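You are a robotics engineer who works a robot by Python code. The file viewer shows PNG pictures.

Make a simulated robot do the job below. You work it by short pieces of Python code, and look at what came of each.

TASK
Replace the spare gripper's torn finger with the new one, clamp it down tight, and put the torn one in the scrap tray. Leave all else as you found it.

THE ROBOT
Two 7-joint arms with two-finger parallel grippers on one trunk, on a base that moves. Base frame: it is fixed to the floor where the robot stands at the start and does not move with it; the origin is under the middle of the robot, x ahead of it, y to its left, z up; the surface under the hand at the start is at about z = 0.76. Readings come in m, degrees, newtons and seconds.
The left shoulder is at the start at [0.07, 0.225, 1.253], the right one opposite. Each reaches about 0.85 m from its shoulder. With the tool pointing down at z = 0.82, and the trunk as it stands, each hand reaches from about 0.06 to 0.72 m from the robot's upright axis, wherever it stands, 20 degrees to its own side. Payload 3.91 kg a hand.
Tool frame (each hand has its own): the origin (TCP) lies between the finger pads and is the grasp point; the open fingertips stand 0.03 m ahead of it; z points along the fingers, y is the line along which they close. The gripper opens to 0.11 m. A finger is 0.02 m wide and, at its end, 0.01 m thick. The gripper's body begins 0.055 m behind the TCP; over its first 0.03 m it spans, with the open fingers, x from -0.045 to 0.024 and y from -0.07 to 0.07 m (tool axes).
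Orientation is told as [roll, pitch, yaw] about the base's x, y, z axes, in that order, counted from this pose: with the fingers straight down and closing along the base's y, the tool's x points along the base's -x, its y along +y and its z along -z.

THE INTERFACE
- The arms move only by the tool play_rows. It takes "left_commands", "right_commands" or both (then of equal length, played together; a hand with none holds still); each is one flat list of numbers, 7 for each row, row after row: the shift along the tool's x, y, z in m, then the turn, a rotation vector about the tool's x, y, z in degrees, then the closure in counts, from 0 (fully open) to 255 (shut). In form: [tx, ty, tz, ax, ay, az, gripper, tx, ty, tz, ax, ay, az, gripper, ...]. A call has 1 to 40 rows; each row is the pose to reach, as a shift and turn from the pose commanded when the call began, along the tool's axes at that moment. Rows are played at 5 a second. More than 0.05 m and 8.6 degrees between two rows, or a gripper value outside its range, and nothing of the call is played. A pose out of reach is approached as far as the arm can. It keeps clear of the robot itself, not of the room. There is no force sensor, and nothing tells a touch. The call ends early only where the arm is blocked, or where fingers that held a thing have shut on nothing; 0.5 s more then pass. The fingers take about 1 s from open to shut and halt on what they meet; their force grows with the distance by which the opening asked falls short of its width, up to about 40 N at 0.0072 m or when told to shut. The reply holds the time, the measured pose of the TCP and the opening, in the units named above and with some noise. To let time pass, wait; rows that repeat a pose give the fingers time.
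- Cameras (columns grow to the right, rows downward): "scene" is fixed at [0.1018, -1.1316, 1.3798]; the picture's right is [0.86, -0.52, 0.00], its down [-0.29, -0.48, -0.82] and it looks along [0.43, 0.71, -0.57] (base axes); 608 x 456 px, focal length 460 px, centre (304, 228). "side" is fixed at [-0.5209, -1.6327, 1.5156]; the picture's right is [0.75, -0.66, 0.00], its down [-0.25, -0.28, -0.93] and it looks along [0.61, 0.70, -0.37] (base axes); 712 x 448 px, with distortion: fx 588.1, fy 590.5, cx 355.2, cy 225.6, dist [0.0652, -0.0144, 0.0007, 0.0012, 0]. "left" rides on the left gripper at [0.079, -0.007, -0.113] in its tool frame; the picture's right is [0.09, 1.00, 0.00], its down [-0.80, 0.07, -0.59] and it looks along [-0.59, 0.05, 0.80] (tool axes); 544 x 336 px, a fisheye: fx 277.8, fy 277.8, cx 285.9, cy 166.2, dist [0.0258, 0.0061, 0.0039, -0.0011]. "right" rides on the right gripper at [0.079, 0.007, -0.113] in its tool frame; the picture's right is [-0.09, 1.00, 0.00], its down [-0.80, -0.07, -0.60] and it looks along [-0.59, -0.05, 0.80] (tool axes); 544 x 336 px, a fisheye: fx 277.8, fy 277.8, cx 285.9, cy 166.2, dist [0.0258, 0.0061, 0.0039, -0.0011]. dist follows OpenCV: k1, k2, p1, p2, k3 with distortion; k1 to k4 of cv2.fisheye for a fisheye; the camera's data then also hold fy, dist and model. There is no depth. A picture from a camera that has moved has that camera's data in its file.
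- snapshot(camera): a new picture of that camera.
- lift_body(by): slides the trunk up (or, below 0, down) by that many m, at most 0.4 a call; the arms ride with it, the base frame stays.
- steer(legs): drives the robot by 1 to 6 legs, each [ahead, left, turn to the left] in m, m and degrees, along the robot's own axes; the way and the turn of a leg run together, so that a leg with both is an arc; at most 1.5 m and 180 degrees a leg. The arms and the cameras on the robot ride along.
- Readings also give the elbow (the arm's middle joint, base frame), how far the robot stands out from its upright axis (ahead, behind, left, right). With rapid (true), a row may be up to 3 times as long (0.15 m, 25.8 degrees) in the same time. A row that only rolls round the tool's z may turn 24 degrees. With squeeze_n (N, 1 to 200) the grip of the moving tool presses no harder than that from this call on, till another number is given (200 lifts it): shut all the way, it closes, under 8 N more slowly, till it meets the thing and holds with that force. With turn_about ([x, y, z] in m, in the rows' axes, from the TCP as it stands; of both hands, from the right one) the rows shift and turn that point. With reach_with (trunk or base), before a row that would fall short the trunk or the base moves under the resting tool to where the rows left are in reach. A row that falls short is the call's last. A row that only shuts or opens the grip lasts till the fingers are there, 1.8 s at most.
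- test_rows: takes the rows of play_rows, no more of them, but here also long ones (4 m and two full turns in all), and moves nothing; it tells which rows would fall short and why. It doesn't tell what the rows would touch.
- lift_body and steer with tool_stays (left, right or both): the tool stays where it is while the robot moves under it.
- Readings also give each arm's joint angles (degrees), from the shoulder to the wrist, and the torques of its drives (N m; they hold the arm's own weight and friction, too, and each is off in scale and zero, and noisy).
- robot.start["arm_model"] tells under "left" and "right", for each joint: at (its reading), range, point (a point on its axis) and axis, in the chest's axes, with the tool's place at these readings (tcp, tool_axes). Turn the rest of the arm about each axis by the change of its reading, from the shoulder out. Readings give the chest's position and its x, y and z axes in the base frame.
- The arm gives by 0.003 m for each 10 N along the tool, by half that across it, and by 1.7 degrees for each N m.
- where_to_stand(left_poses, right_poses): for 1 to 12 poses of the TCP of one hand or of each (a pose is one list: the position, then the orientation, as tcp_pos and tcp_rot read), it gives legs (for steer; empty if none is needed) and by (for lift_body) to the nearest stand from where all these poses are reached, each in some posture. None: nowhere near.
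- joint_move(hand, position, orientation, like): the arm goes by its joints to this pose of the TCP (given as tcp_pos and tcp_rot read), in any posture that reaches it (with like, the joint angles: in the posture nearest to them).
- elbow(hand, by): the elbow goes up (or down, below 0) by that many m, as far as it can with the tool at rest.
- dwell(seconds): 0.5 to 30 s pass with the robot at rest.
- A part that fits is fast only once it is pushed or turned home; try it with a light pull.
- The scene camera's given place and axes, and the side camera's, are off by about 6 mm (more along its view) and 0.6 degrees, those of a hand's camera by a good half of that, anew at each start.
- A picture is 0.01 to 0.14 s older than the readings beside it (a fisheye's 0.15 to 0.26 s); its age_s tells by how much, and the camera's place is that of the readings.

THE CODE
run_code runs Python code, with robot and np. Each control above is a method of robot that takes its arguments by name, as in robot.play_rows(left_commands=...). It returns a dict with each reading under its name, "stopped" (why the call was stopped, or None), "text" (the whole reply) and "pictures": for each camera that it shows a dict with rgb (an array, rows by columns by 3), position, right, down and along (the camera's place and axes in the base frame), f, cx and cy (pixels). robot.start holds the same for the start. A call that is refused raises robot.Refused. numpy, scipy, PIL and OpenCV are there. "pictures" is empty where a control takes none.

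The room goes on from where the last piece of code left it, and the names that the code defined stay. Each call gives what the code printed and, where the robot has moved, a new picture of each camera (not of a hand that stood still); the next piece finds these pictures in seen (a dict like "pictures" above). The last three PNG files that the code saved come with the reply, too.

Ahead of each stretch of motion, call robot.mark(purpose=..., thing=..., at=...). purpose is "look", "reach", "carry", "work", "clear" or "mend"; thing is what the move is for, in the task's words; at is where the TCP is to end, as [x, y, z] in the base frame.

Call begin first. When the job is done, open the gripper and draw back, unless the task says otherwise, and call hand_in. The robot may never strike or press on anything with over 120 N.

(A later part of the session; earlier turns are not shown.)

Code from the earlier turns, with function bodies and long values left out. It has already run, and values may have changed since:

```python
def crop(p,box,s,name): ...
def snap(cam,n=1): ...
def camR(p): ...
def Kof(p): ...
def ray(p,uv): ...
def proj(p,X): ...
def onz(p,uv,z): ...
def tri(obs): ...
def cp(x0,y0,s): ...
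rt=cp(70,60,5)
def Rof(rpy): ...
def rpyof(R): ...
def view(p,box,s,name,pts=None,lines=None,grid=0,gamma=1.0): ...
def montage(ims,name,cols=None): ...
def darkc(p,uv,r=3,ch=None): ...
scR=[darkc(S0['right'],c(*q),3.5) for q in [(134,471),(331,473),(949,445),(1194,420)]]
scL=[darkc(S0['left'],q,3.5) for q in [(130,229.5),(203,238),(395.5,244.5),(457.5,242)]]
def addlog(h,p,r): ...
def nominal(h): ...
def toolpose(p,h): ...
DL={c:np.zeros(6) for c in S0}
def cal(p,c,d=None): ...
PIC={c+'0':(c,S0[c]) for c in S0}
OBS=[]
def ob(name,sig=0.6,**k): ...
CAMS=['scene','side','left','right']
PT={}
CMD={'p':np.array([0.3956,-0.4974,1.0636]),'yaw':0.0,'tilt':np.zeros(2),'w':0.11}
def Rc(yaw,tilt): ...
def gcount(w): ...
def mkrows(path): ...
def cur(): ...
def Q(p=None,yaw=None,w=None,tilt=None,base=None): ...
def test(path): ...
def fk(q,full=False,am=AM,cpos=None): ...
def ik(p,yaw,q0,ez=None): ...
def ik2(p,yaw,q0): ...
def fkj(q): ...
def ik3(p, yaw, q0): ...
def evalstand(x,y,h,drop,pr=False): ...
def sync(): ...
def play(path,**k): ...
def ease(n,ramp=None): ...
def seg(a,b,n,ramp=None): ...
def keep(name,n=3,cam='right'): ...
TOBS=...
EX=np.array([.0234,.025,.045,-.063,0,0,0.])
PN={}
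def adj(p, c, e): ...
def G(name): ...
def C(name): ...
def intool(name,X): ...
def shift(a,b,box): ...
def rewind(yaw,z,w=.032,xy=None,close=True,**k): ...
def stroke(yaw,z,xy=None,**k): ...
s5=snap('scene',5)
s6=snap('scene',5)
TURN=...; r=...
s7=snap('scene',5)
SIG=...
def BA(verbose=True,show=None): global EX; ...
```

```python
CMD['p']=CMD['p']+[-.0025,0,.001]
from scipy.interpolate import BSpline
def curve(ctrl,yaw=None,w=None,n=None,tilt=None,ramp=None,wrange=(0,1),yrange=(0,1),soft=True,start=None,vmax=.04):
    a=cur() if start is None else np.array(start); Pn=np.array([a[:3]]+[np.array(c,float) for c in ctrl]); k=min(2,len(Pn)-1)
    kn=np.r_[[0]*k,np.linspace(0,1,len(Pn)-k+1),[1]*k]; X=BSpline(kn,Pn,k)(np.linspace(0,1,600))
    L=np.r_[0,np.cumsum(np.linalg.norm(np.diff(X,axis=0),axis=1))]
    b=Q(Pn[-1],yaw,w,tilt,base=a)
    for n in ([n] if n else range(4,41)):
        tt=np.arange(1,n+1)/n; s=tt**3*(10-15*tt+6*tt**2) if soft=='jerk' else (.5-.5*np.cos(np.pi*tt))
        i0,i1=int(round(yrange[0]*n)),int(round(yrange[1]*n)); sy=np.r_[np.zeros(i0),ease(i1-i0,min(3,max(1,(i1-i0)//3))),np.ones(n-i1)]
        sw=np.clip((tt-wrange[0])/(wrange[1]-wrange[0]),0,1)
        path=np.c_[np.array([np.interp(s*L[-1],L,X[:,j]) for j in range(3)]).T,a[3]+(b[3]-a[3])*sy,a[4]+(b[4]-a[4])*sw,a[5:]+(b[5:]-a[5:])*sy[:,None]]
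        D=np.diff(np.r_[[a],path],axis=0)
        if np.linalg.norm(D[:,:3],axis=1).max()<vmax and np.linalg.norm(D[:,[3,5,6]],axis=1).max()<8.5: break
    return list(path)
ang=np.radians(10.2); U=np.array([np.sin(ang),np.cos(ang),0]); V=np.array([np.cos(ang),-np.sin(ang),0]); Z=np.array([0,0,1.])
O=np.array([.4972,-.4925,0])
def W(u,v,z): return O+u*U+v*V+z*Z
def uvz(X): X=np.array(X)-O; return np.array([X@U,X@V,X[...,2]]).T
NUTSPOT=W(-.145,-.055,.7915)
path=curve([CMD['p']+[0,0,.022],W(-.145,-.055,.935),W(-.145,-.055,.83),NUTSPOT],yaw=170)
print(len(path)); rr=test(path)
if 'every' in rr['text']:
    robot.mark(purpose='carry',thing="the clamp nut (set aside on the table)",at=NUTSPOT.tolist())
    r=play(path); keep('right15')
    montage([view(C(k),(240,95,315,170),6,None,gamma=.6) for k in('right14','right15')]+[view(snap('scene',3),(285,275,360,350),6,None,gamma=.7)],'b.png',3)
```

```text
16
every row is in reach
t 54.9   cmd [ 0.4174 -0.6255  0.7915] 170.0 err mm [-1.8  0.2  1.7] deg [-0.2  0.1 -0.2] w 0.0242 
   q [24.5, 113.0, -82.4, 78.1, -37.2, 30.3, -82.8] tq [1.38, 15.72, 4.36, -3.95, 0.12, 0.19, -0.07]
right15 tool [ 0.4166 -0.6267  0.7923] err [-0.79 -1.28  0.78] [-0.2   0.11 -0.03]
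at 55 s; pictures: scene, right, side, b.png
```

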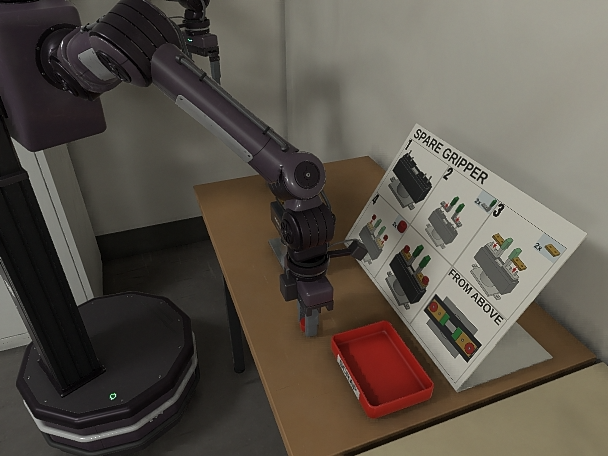

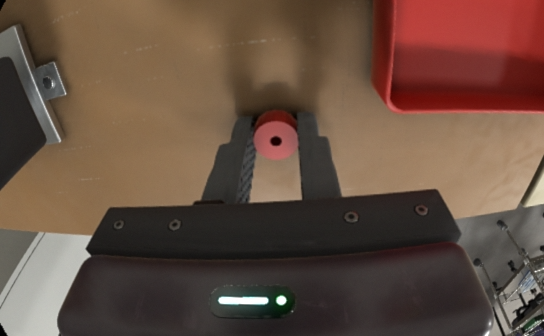

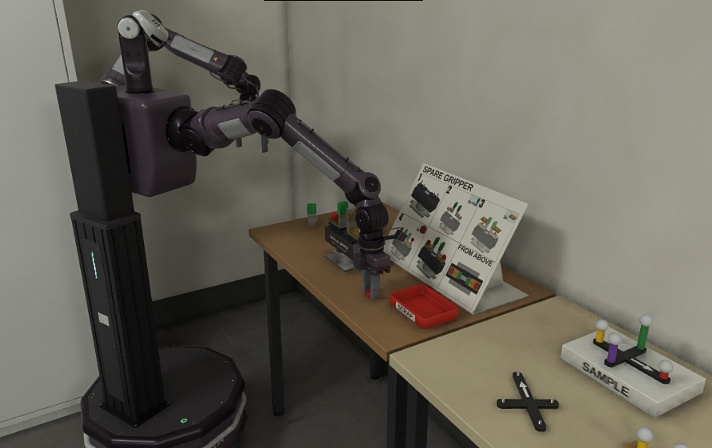

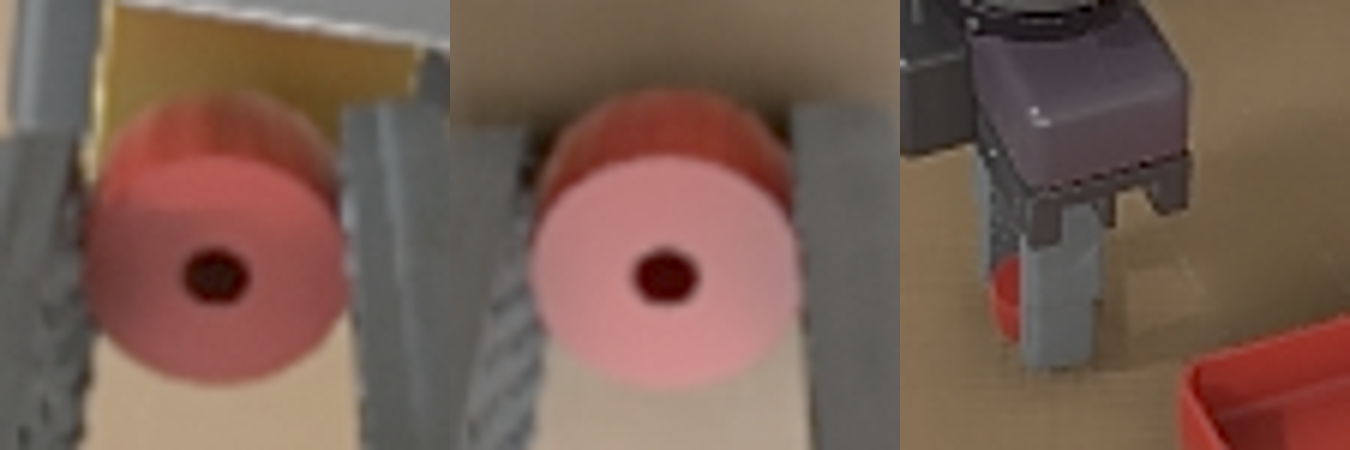

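```python
NUTCMD=cur()
robot.mark(purpose='clear',thing="the clamp nut",at=CMD['p'].tolist())
r=play([Q(w=.045)]); keep('right16')
path=curve([CMD['p']+[0,0,.04],W(-.12,-.045,.925),W(-.01,0,.935),W(.013,0,.918)],yaw=79.8,yrange=(.05,.93))
print(len(path))
robot.mark(purpose='reach',thing="the torn finger's clamp plate",at=W(.013,0,.8985).tolist())
r=play(path); keep('right17',4)
montage([view(C(k),(240,95,315,170),6,None,gamma=.6) for k in('right15','right16')],'b.png',3)
view(C('right17'),(200,35,360,185),8,'a.png',pts=[PT[k] for k in('dowel','bc1','pl1','pl2')]+[W(0,0,.88)],gamma=.8)
```

```text
t 55.8   cmd [ 0.4174 -0.6255  0.7915] 170.0 err mm [-1.5 -0.3  1.6] deg [-0.1  0.2 -0.2] w 0.0449 
   q [24.4, 112.9, -82.3, 77.8, -37.4, 30.4, -82.9] tq [1.62, 15.96, 4.85, -3.55, 0.01, 0.13, -0.01]
right16 tool [ 0.4169 -0.626   0.79  ] err [-0.51 -0.51 -1.45] [-0.11  0.29 -0.09]
16
t 59.3   cmd [ 0.4995 -0.4797  0.918 ] 79.8 err mm [0.4 0.9 0.5] deg [-0.2  0.2 -0.1] w 0.0449 
   q [32.1, 120.7, -52.4, 101.2, -68.9, 21.7, 19.2] tq [4.04, 11.99, 7.62, -1.97, -0.01, 0.13, -0.03]
right17 tool [ 0.5016 -0.477   0.9183] err [2.06 2.72 0.34] [-0.23  0.14 -0.12]
at 59 s; pictures: scene, right, side, b.png, a.png
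```

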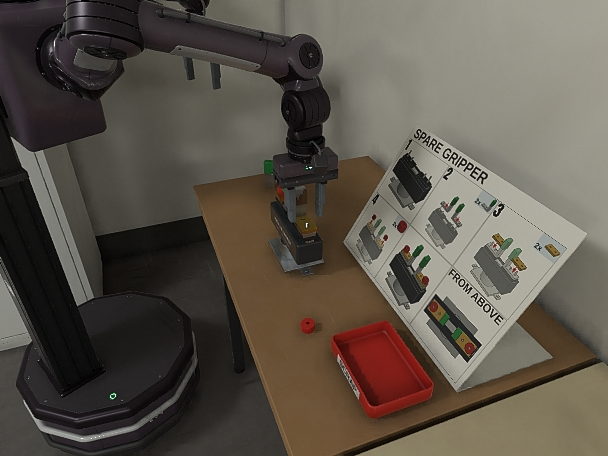

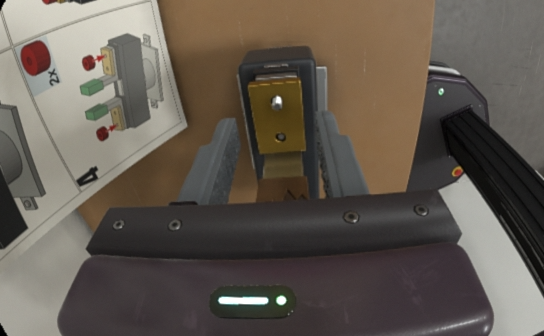

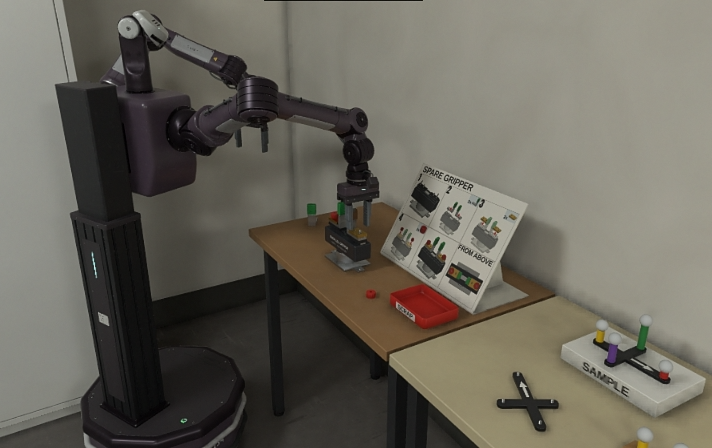

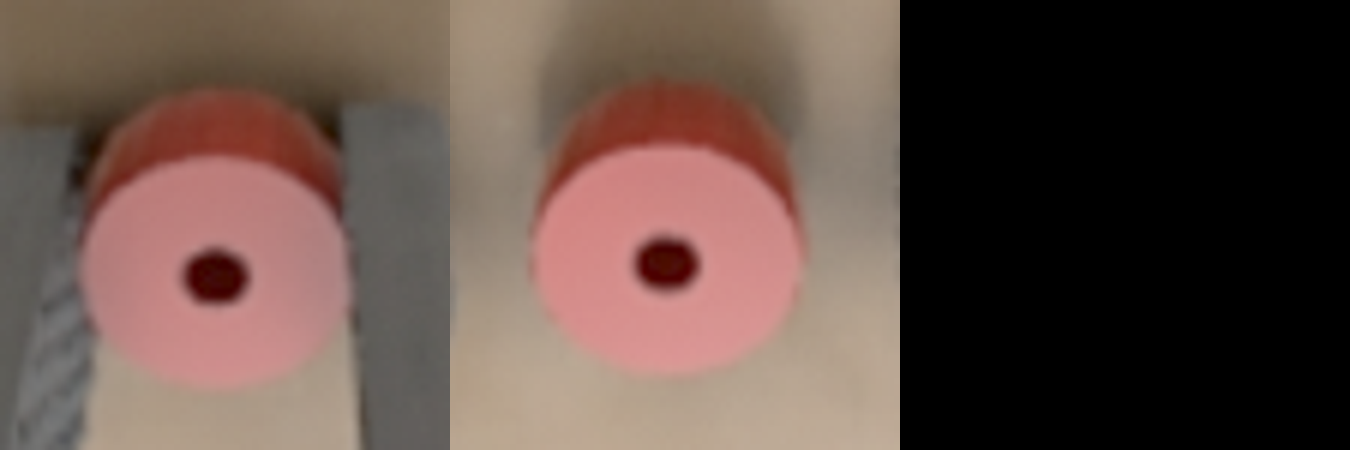

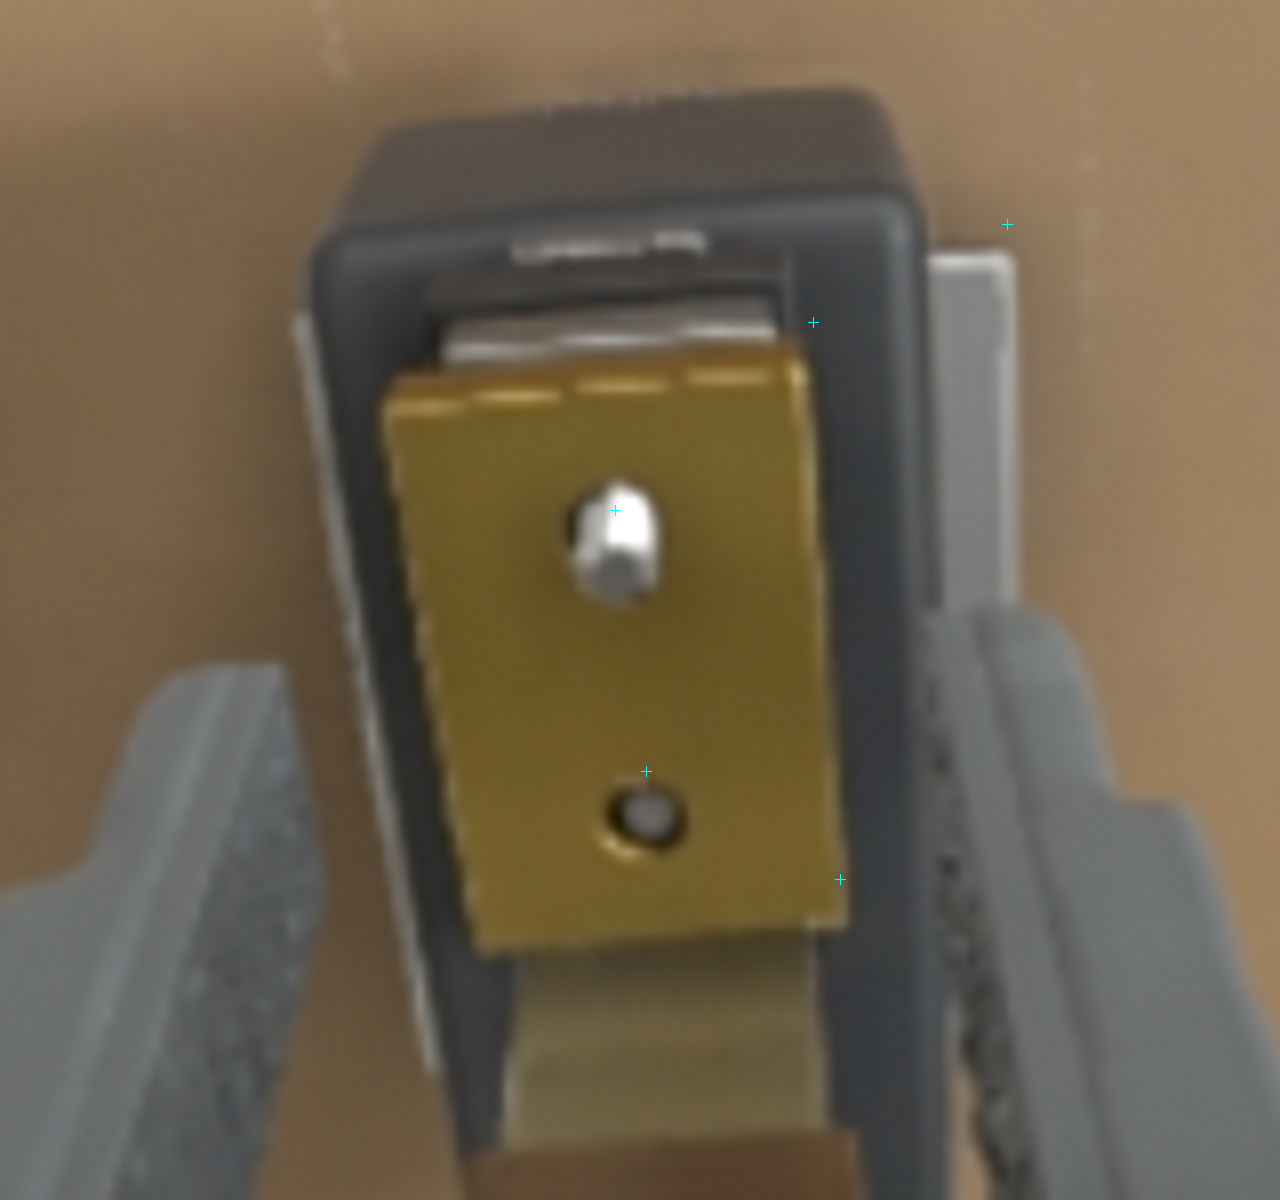

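```python
s8=snap('scene',6); d8=snap('side',5); PIC['scene8']=('scene',s8); PIC['side8']=('side',d8)
montage([view(C('right17'),(165,100,205,140),12,None,pts=[PT['boardBL'],PT['bline']],gamma=.8),view(C('scene8'),(280,205,330,250),14,None,gamma=.7),view(C('right17'),(240,58,310,115),10,None,gamma=.6),view(C('side8'),(335,205,385,250),14,None,gamma=.7)],'a.png',2)
```

```text
at 59 s; pictures: a.png
```

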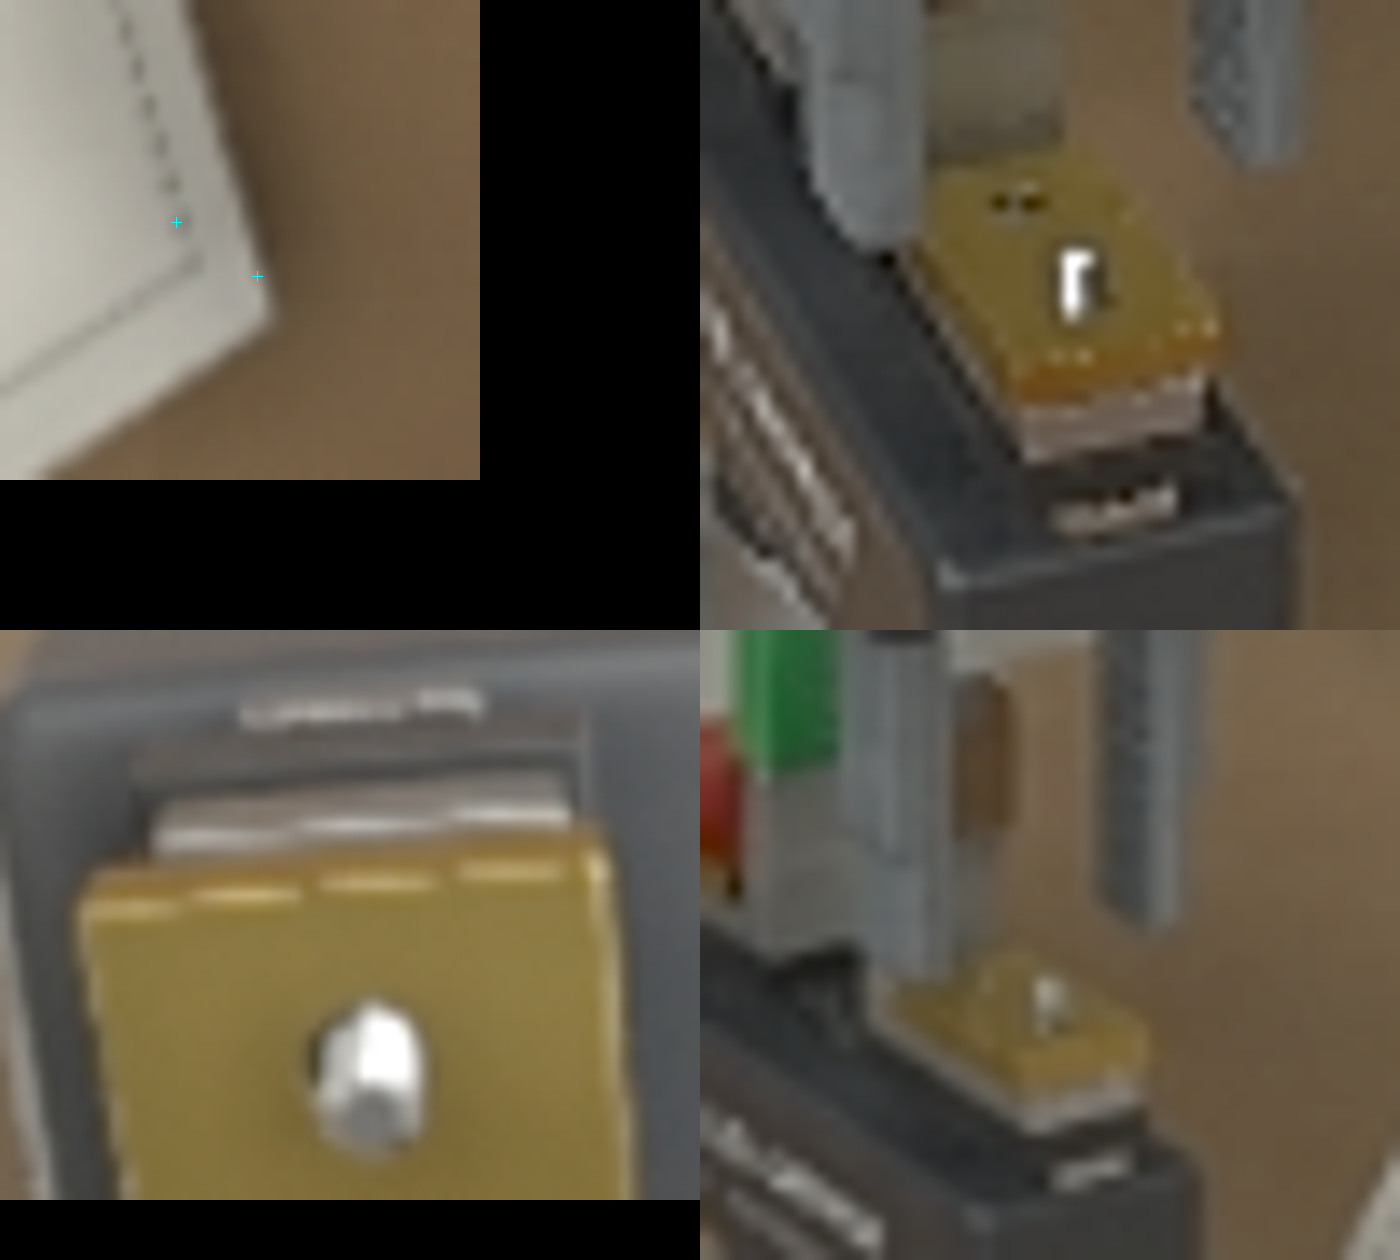

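```python
a=cp(200,35,8); b=cp(165,100,12); c=cp(280,205,14)
SIG['right17']=[2,2,2,.12,.12,.3]
ob('bc1',.4,right17=a(1012,254)); ob('boardBL',.5,right17=b(277,320)); ob('bline',.4,right17=b(201,262)); ob('dowel',.3,right17=a(648,815))
ob('pl1',.6,right17=a(806,369)); ob('pl2',.6,right17=a(848,925))
BA(show=['nut','dowel','pl1','pl2','bc1'])
p=C('right17'); zt=.874
print('tool',uvz(toolpose(G('right17'),'right')[0]))
print('plate',uvz(onz(p,[a(806,369),a(848,925),a(477,952),a(383,406)],zt)))
def onu(p,uv,u):
    o,d=ray(p,uv); s=(u-(o-O)@U)/(d@U); return o+d*np.reshape(s,(-1,1)) if d.ndim>1 else o+d*s
u0=uvz(onz(p,a(620,385),zt))[0]; print(u0,uvz(onu(p,a(620,355),u0)))
print('stud top',uvz(onu(p,a(617,574),uvz(PT['nut'])[0])),'nut',uvz(PT['nut']),'dowel',uvz(PT['dowel']))
q=C('scene8'); print(uvz(onu(q,[c(400,350),c(400,385)],u0)),uvz(onu(q,[c(420,395),c(420,445)],u0-.004)),uvz(onu(q,[c(380,250),c(378,303)],0)))
print('dowel hole',np.linalg.norm(onz(p,a(604,818),zt)-onz(p,a(688,815),zt)),'stud',np.linalg.norm(onz(p,a(573,570),.882)-onz(p,a(662,566),.882)),np.linalg.norm(onz(p,a(622,815),zt)-onz(p,a(675,815),zt)))
```

```text
right [ 5.18  0.58 -3.48] [-0.33  0.26 -0.23] +- [0.3  0.54 1.06] [0.13 0.1  0.08]
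extra [ 23.1306  25.6048  46.6425 -64.3524   1.0633  -0.1069  -0.2382] cost 65.32117832257568
bc1 [ 0.4559 -0.4723  0.7656] [0.59 0.53 1.46]
dowel [ 0.502  -0.4668  0.8742] [0.59 0.51 1.17]
nut [ 0.4974 -0.4924  0.8886] [0.56 0.5  1.11]
pl1 [ 0.4798 -0.5011  0.8746] [0.58 0.52 1.21]
pl2 [ 0.4887 -0.4519  0.8742] [0.58 0.51 1.24]
left0 [0.47 0.11 0.57] [ 0.01 -0.01  0.03] []
left1 [-0.72 -0.05 -0.11] [ 0.    0.02 -0.1 ] []
left2 [ 0.01  0.16 -0.34] [0.01 0.   0.  ] []
right0 [0.29 0.97 0.27] [ 0.08 -0.02  0.01] []
right17 [-0.96 -3.46 -0.21] [-0.03 -0.11 -0.22] []
right2 [1.05 0.6  0.68] [-0.01 -0.03 -0.  ] []
right3 [-0.47 -0.09 -0.1 ] [-0.02  0.07  0.06] []
right4 [-0.78 -0.06  0.31] [-0.04 -0.03  0.02] []
right5 [-0.29 -0.82 -0.9 ] [-0.04  0.07 -2.48] []
tool [0.0125 0.0012 0.9181]
plate [[-0.0115 -0.0154  0.874 ]
 [ 0.0388 -0.0158  0.874 ]
 [ 0.0387  0.0165  0.874 ]
 [-0.0117  0.0167  0.874 ]]
-0.011457200976099605 [-0.0115 -0.0012  0.8668]
stud top [ 0.0002 -0.0002  0.883 ] nut [0.0002 0.0002 0.8886] dowel [0.0261 0.0002 0.8742]
[[-0.0115 -0.0017  0.8745]
 [-0.0115 -0.0017  0.8686]] [[-0.0155 -0.0003  0.8692]
 [-0.0155 -0.0002  0.8607]] [[ 0.     -0.0002  0.8835]
 [ 0.     -0.0005  0.8748]]
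dowel hole 0.007025298677197134 stud 0.006637133377442655 0.004424842999026978
at 59 s; pictures: none, as the robot has not moved
```

```python
path=curve([W(.0135,-.0007,.8982)],w=.040,n=4); path.append(Q(w=0,base=path[-1]))
r=play(path); keep('right18',4); PLCMD=cur()
s9=snap('scene',4)
view(C('right18'),(200,50,360,200),8,'a.png',pts=[PT[k] for k in('dowel','bc1','pl1','pl2')]+[W(0,0,.883)],gamma=.8)
view(s9,(280,205,330,250),14,'b.png',gamma=.7)
```

```text
t 61.4   cmd [ 0.4989 -0.4791  0.8982] 79.8 err mm [-0.7 -0.2  0.3] deg [-0.2  0.1 -0.1] w 0.0317 
   q [32.3, 119.5, -55.5, 101.6, -66.0, 19.9, 19.9] tq [3.56, 12.01, 7.34, -1.75, -0.09, 0.07, 0.04]
right18 tool [ 0.5    -0.4764  0.896 ] err [ 1.1   2.7  -2.24] [-0.26 -0.01  0.  ]
at 61 s; pictures: scene, right, side, a.png, b.png
```

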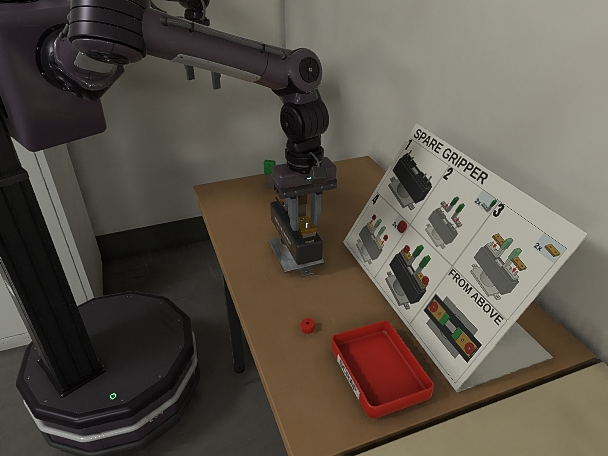

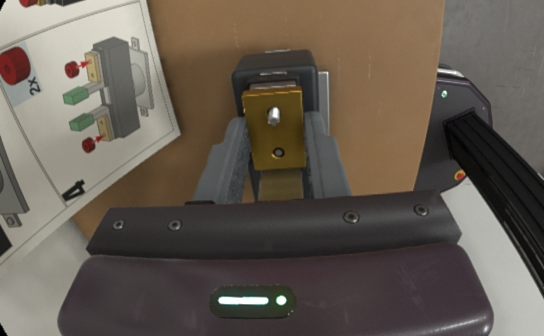

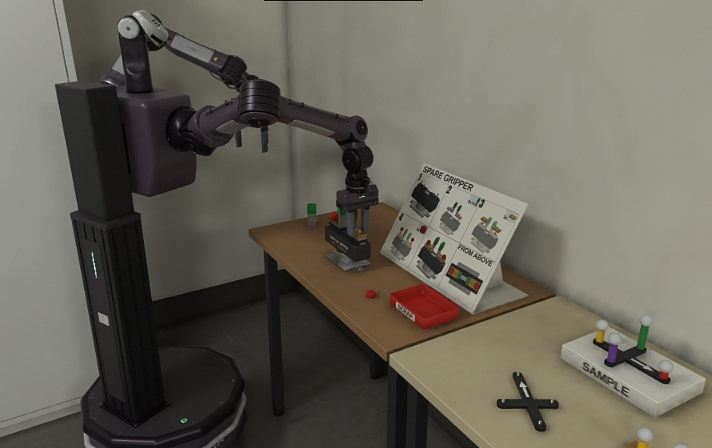

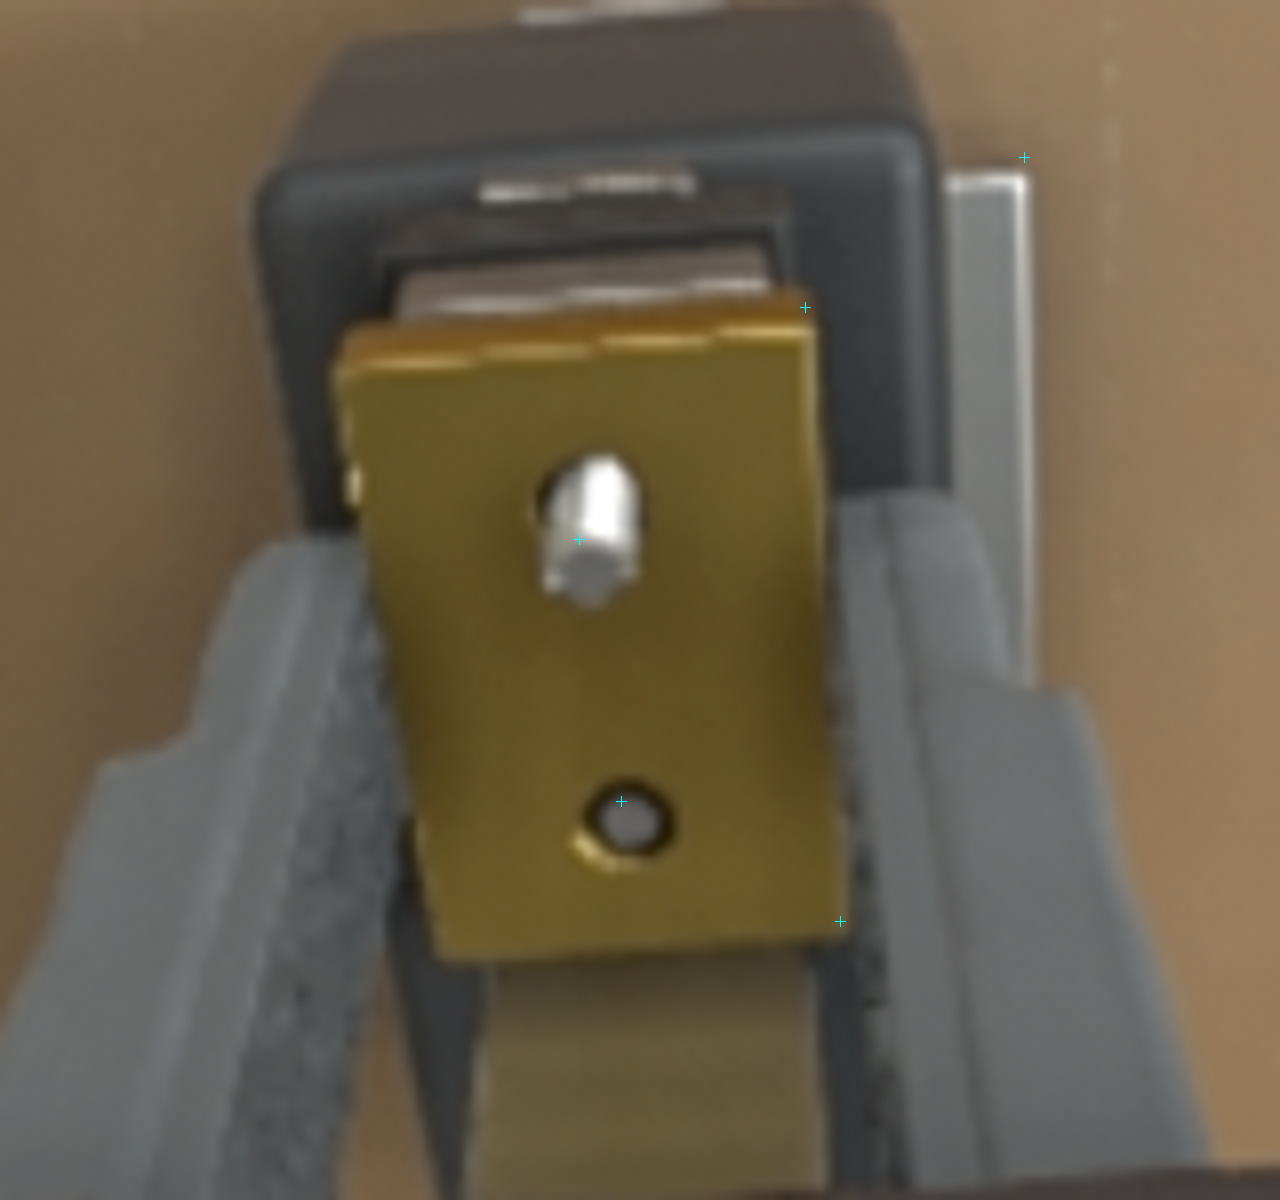

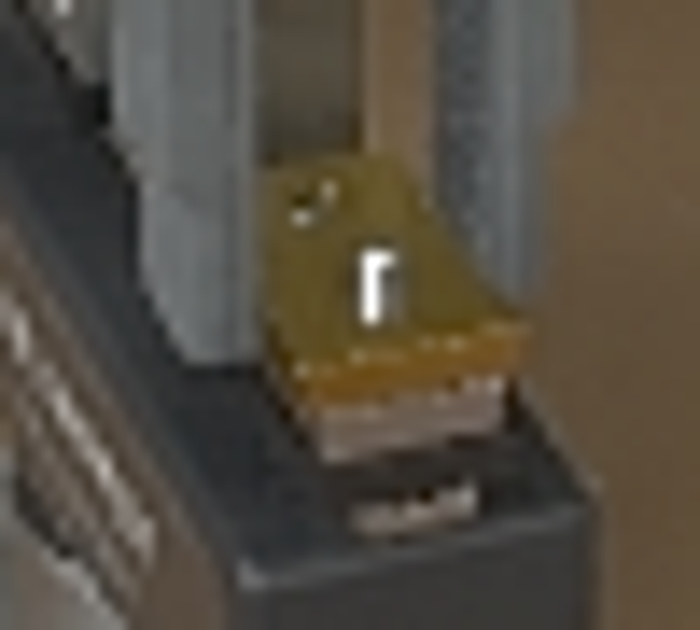

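```python
print('sleeve bottom',uvz(onu(C('right17'),cp(200,35,8)(660,1143),.039)))
a=cp(200,50,8); SIG['right18']=[2,2,2,.12,.12,.12]
ob('bc1',.4,right18=a(1029,172)); ob('dowel',.3,right18=a(630,820)); ob('stud',.3,right18=a(590,572),right17=cp(200,35,8)(617,574)); ob('stud',.6,scene8=cp(280,205,14)(380,250))
PT['stud']=W(0,0,.883)
PLSPOT=W(-.105,.008,.7888)
up=[Q(CMD['p']+[0,0,dz]) for dz in(.002,.007,.013,.019)]
path=up+curve([W(-.005,0,.923),W(-.105,.008,.925),W(-.105,.008,.85),PLSPOT],start=up[-1])
print(np.round(uvz(np.array(path)[:,:3]),4))
robot.mark(purpose='carry',thing="the clamp plate (set aside on the table)",at=PLSPOT.tolist())
r=play(path); keep('right19',3)
montage([view(C(k),(220,70,330,190),6,None,gamma=.7) for k in('right18','right19')],'b.png')
```

```text
sleeve bottom [0.039  0.0002 0.9019]
[[ 0.0135 -0.0007  0.9002]
 [ 0.0135 -0.0007  0.9052]
 [ 0.0135 -0.0007  0.9112]
 [ 0.0135 -0.0007  0.9172]
 [ 0.0065 -0.0004  0.919 ]
 [-0.014   0.0009  0.9219]
 [-0.0456  0.0033  0.9238]
 [-0.084   0.0063  0.9199]
 [-0.105   0.008   0.8875]
 [-0.105   0.008   0.8485]
 [-0.105   0.008   0.8168]
 [-0.105   0.008   0.796 ]
 [-0.105   0.008   0.7888]]
t 64.5   cmd [ 0.4865 -0.5973  0.7888] 79.8 err mm [ 0.8 -0.7  2.8] deg [-0.2  0.1 -0.1] w 0.0317 
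   q [24.6, 105.1, -68.1, 72.7, -51.8, 24.7, 4.7] tq [3.72, 16.25, 6.27, -3.0, -0.09, 0.14, -0.04]
right19 tool [ 0.4874 -0.5969  0.7885] err [ 0.93  0.38 -0.34] [-0.25  0.03  0.01]
at 64 s; pictures: scene, right, side, b.png
```

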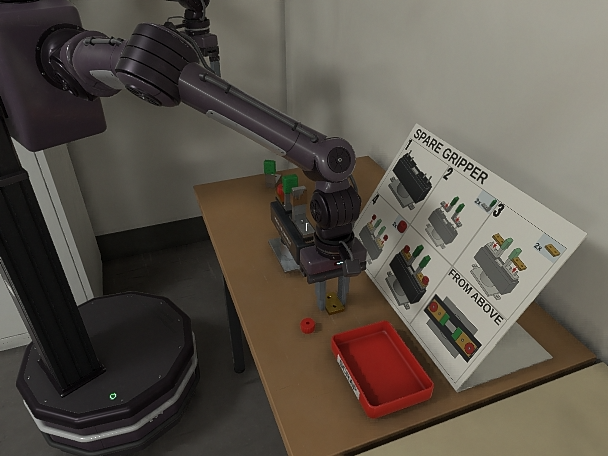

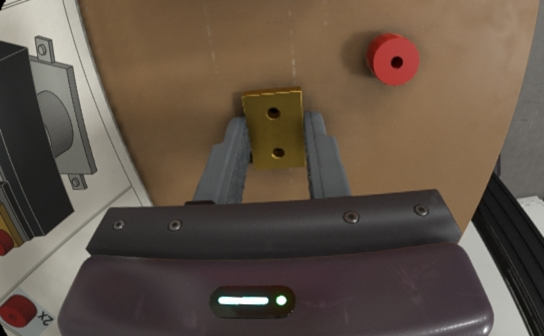

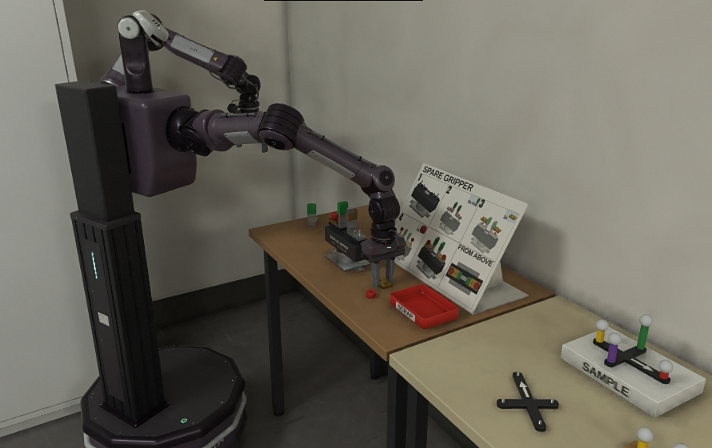

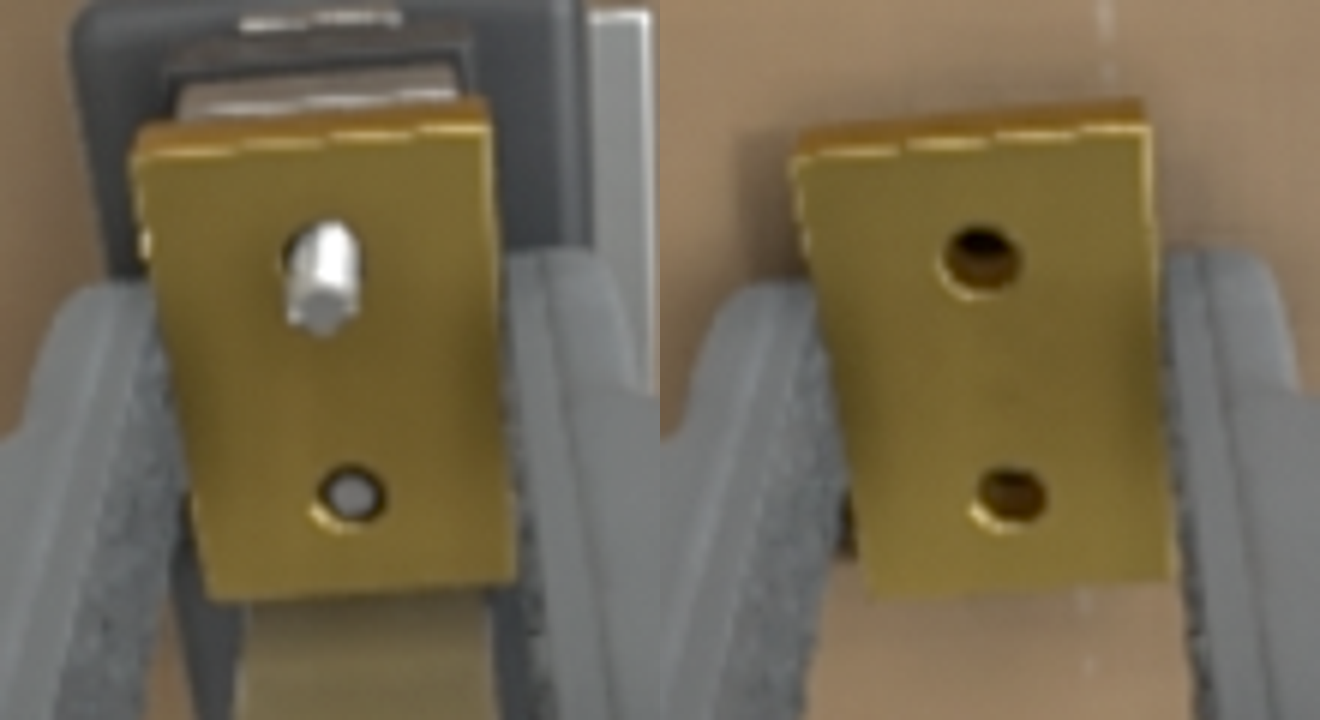

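```python
PLSETCMD=cur()
robot.mark(purpose='clear',thing="the clamp plate",at=CMD['p'].tolist())
r=play([Q(w=.048)]); keep('right20')
tf=W(.047,-.0007,.925)
path=curve([CMD['p']+[0,0,.05],W(-.10,.005,.935),W(-.01,-.0007,.94),tf],n=12)
robot.mark(purpose='reach',thing="the torn finger",at=tf.tolist())
r=play(path); keep('right21',3)
montage([view(C(k),(220,70,330,190),6,None,gamma=.7) for k in('right19','right20')],'b.png')
view(C('right21'),(190,0,370,210),6,'a.png',pts=[PT[k] for k in('dowel','bc1','stud','t1','t2','t3','t4')],gamma=.8)
```

```text
t 65.0   cmd [ 0.4865 -0.5973  0.7888] 79.8 err mm [ 0.3 -0.6  2.7] deg [-0.2  0.1 -0.1] w 0.0483 
   q [24.6, 105.1, -68.1, 72.6, -51.8, 24.7, 4.7] tq [3.39, 15.6, 5.75, -2.52, -0.04, 0.11, 0.07]
right20 tool [ 0.487  -0.5968  0.7883] err [ 0.52  0.48 -0.49] [-0.19  0.1  -0.01]
t 67.7   cmd [ 0.5048 -0.4461  0.925 ] 79.8 err mm [0.1 0.7 0.6] deg [-0.2  0.  -0.2] w 0.0483 
   q [31.6, 120.9, -48.5, 106.6, -70.2, 20.9, 25.0] tq [4.73, 11.5, 7.51, -1.96, 0.14, 0.12, -0.01]
right21 tool [ 0.5051 -0.4447  0.9253] err [0.25 1.47 0.26] [-0.15  0.12 -0.19]
at 68 s; pictures: scene, right, side, b.png, a.png
```

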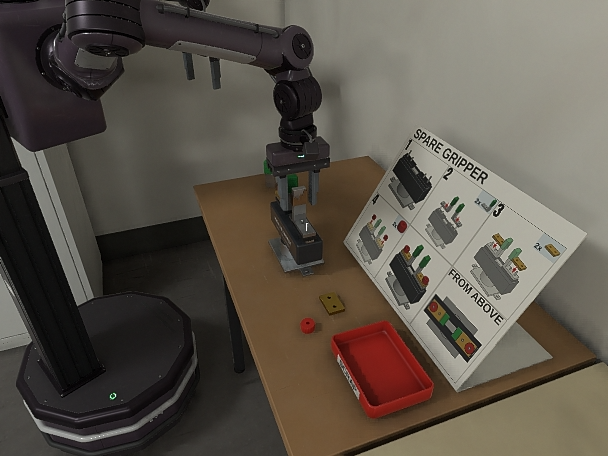

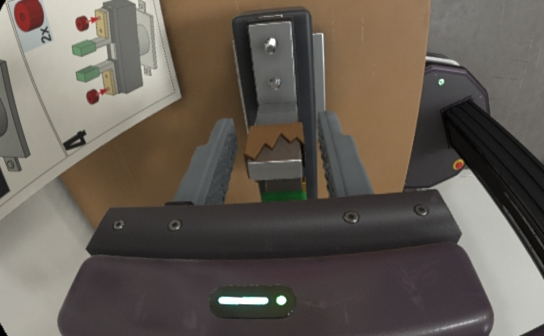

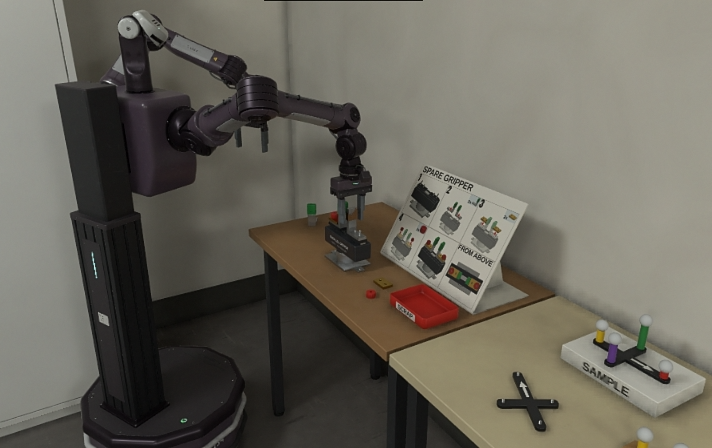

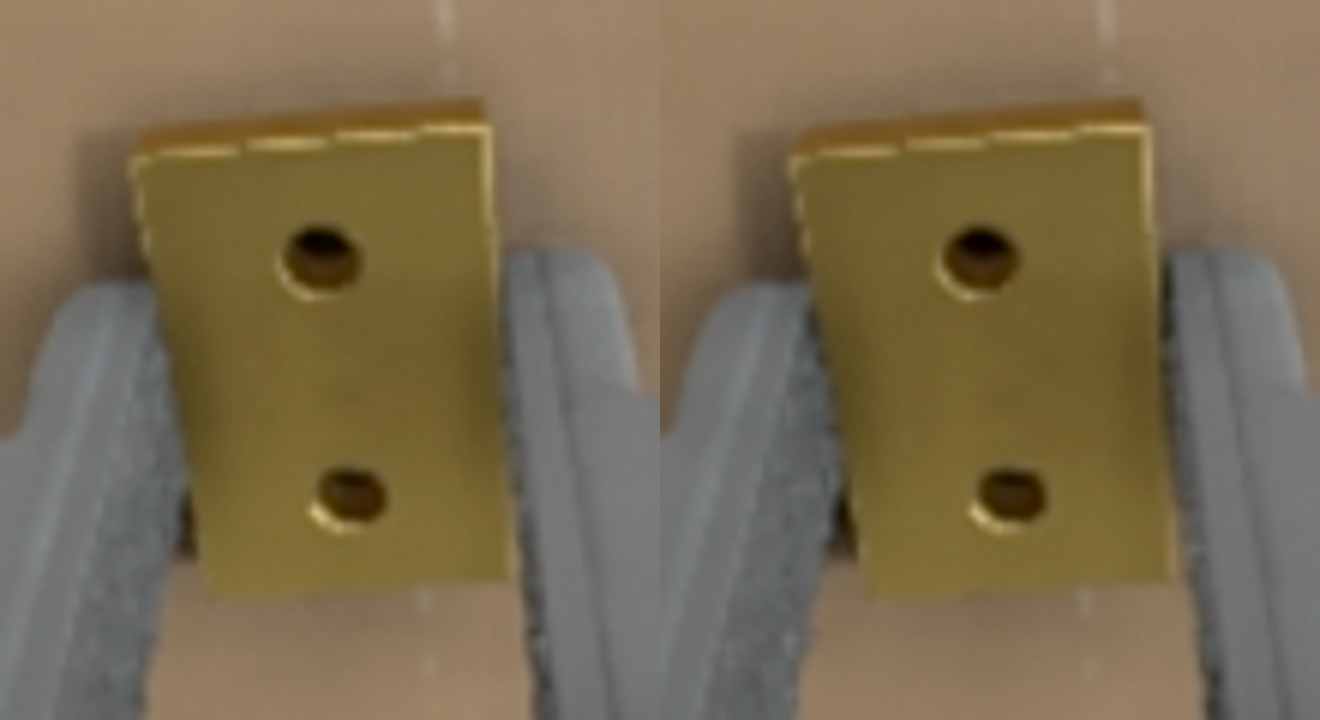

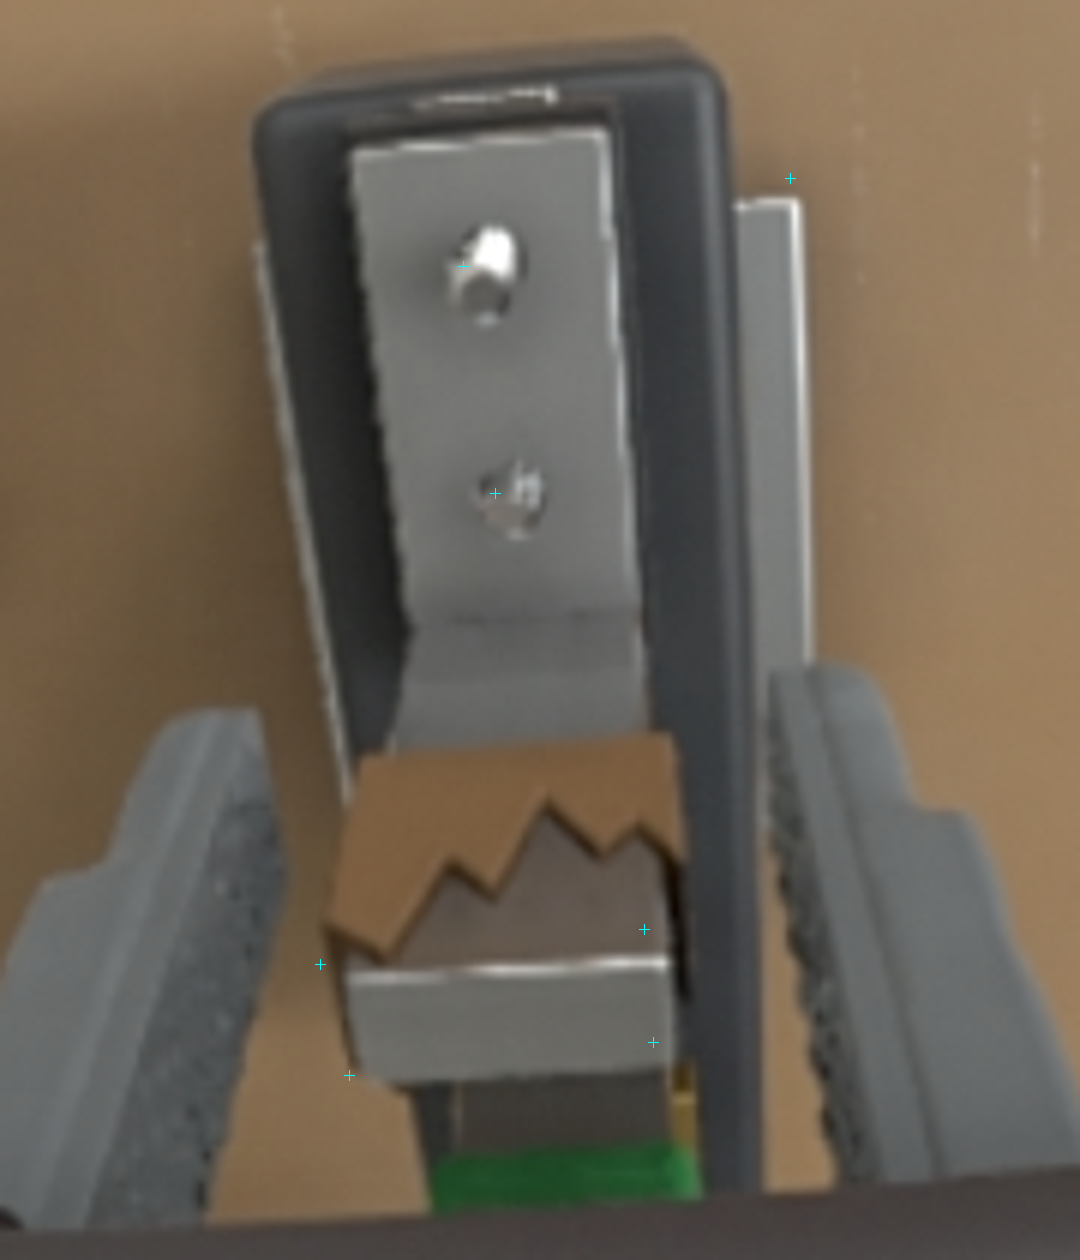

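```python
r=play([Q(w=0)]); keep('right22',4); TFCMD=cur(); PIC['scene22']=('scene',snap('scene',4)); PIC['side22']=('side',snap('side',3))
print('tray',uvz(onz(C('right0'),[rt(85,112),rt(460,108),rt(495,398),rt(150,382)],0.79)))
view(C('right22'),(190,0,370,210),6,'a.png',pts=[PT[k] for k in('dowel','bc1','stud','t1','t2','t3','t4')],gamma=.8)
if .02<r['right_gripper_width']<.036:
    TR=W(-.25,.016,.829)
    up=[Q(CMD['p']+[0,0,dz]) for dz in(.002,.007,.014,.022,.031)]
    path=up+curve([W(.047,-.0007,.966),W(0,0,.968),W(-.25,.016,.95),W(-.25,.016,.87),TR],start=up[-1])
    rr=test(path)
    if 'every' in rr['text']:
        robot.mark(purpose='carry',thing="the torn finger to the scrap tray",at=TR.tolist())
        r=play(path); keep('right23',3)
        view(C('right23'),(190,0,370,210),6,'b.png',gamma=.8)
```

```text
t 68.9   cmd [ 0.5048 -0.4461  0.925 ] 79.8 err mm [0.4 0.7 0.6] deg [-0.1 -0.1 -0.2] w 0.0292 
   q [31.6, 120.9, -48.5, 106.6, -70.2, 20.9, 25.0] tq [4.19, 11.85, 7.49, -1.24, 0.21, 0.08, 0.05]
right22 tool [ 0.5055 -0.4447  0.9253] err [0.62 1.46 0.26] [-0.15  0.11 -0.21]
tray [[-0.3471 -0.0353  0.79  ]
 [-0.2017 -0.0349  0.79  ]
 [-0.2027  0.0707  0.79  ]
 [-0.3483  0.0721  0.79  ]]
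every row is in reach
t 73.6   cmd [ 0.4687 -0.7414  0.829 ] 79.8 err mm [-0.7 -3.   0.2] deg [-0.2 -0.1 -0.2] w 0.0292 
   q [-52.1, 100.4, -28.9, 31.3, -19.5, 63.4, 16.7] tq [3.93, 12.05, 0.98, -6.45, 0.06, 0.3, 0.05]
right23 tool [ 0.4682 -0.7415  0.8292] err [-0.47 -0.15  0.24] [-0.26  0.06 -0.11]
at 74 s; pictures: scene, right, side, a.png, b.png
```

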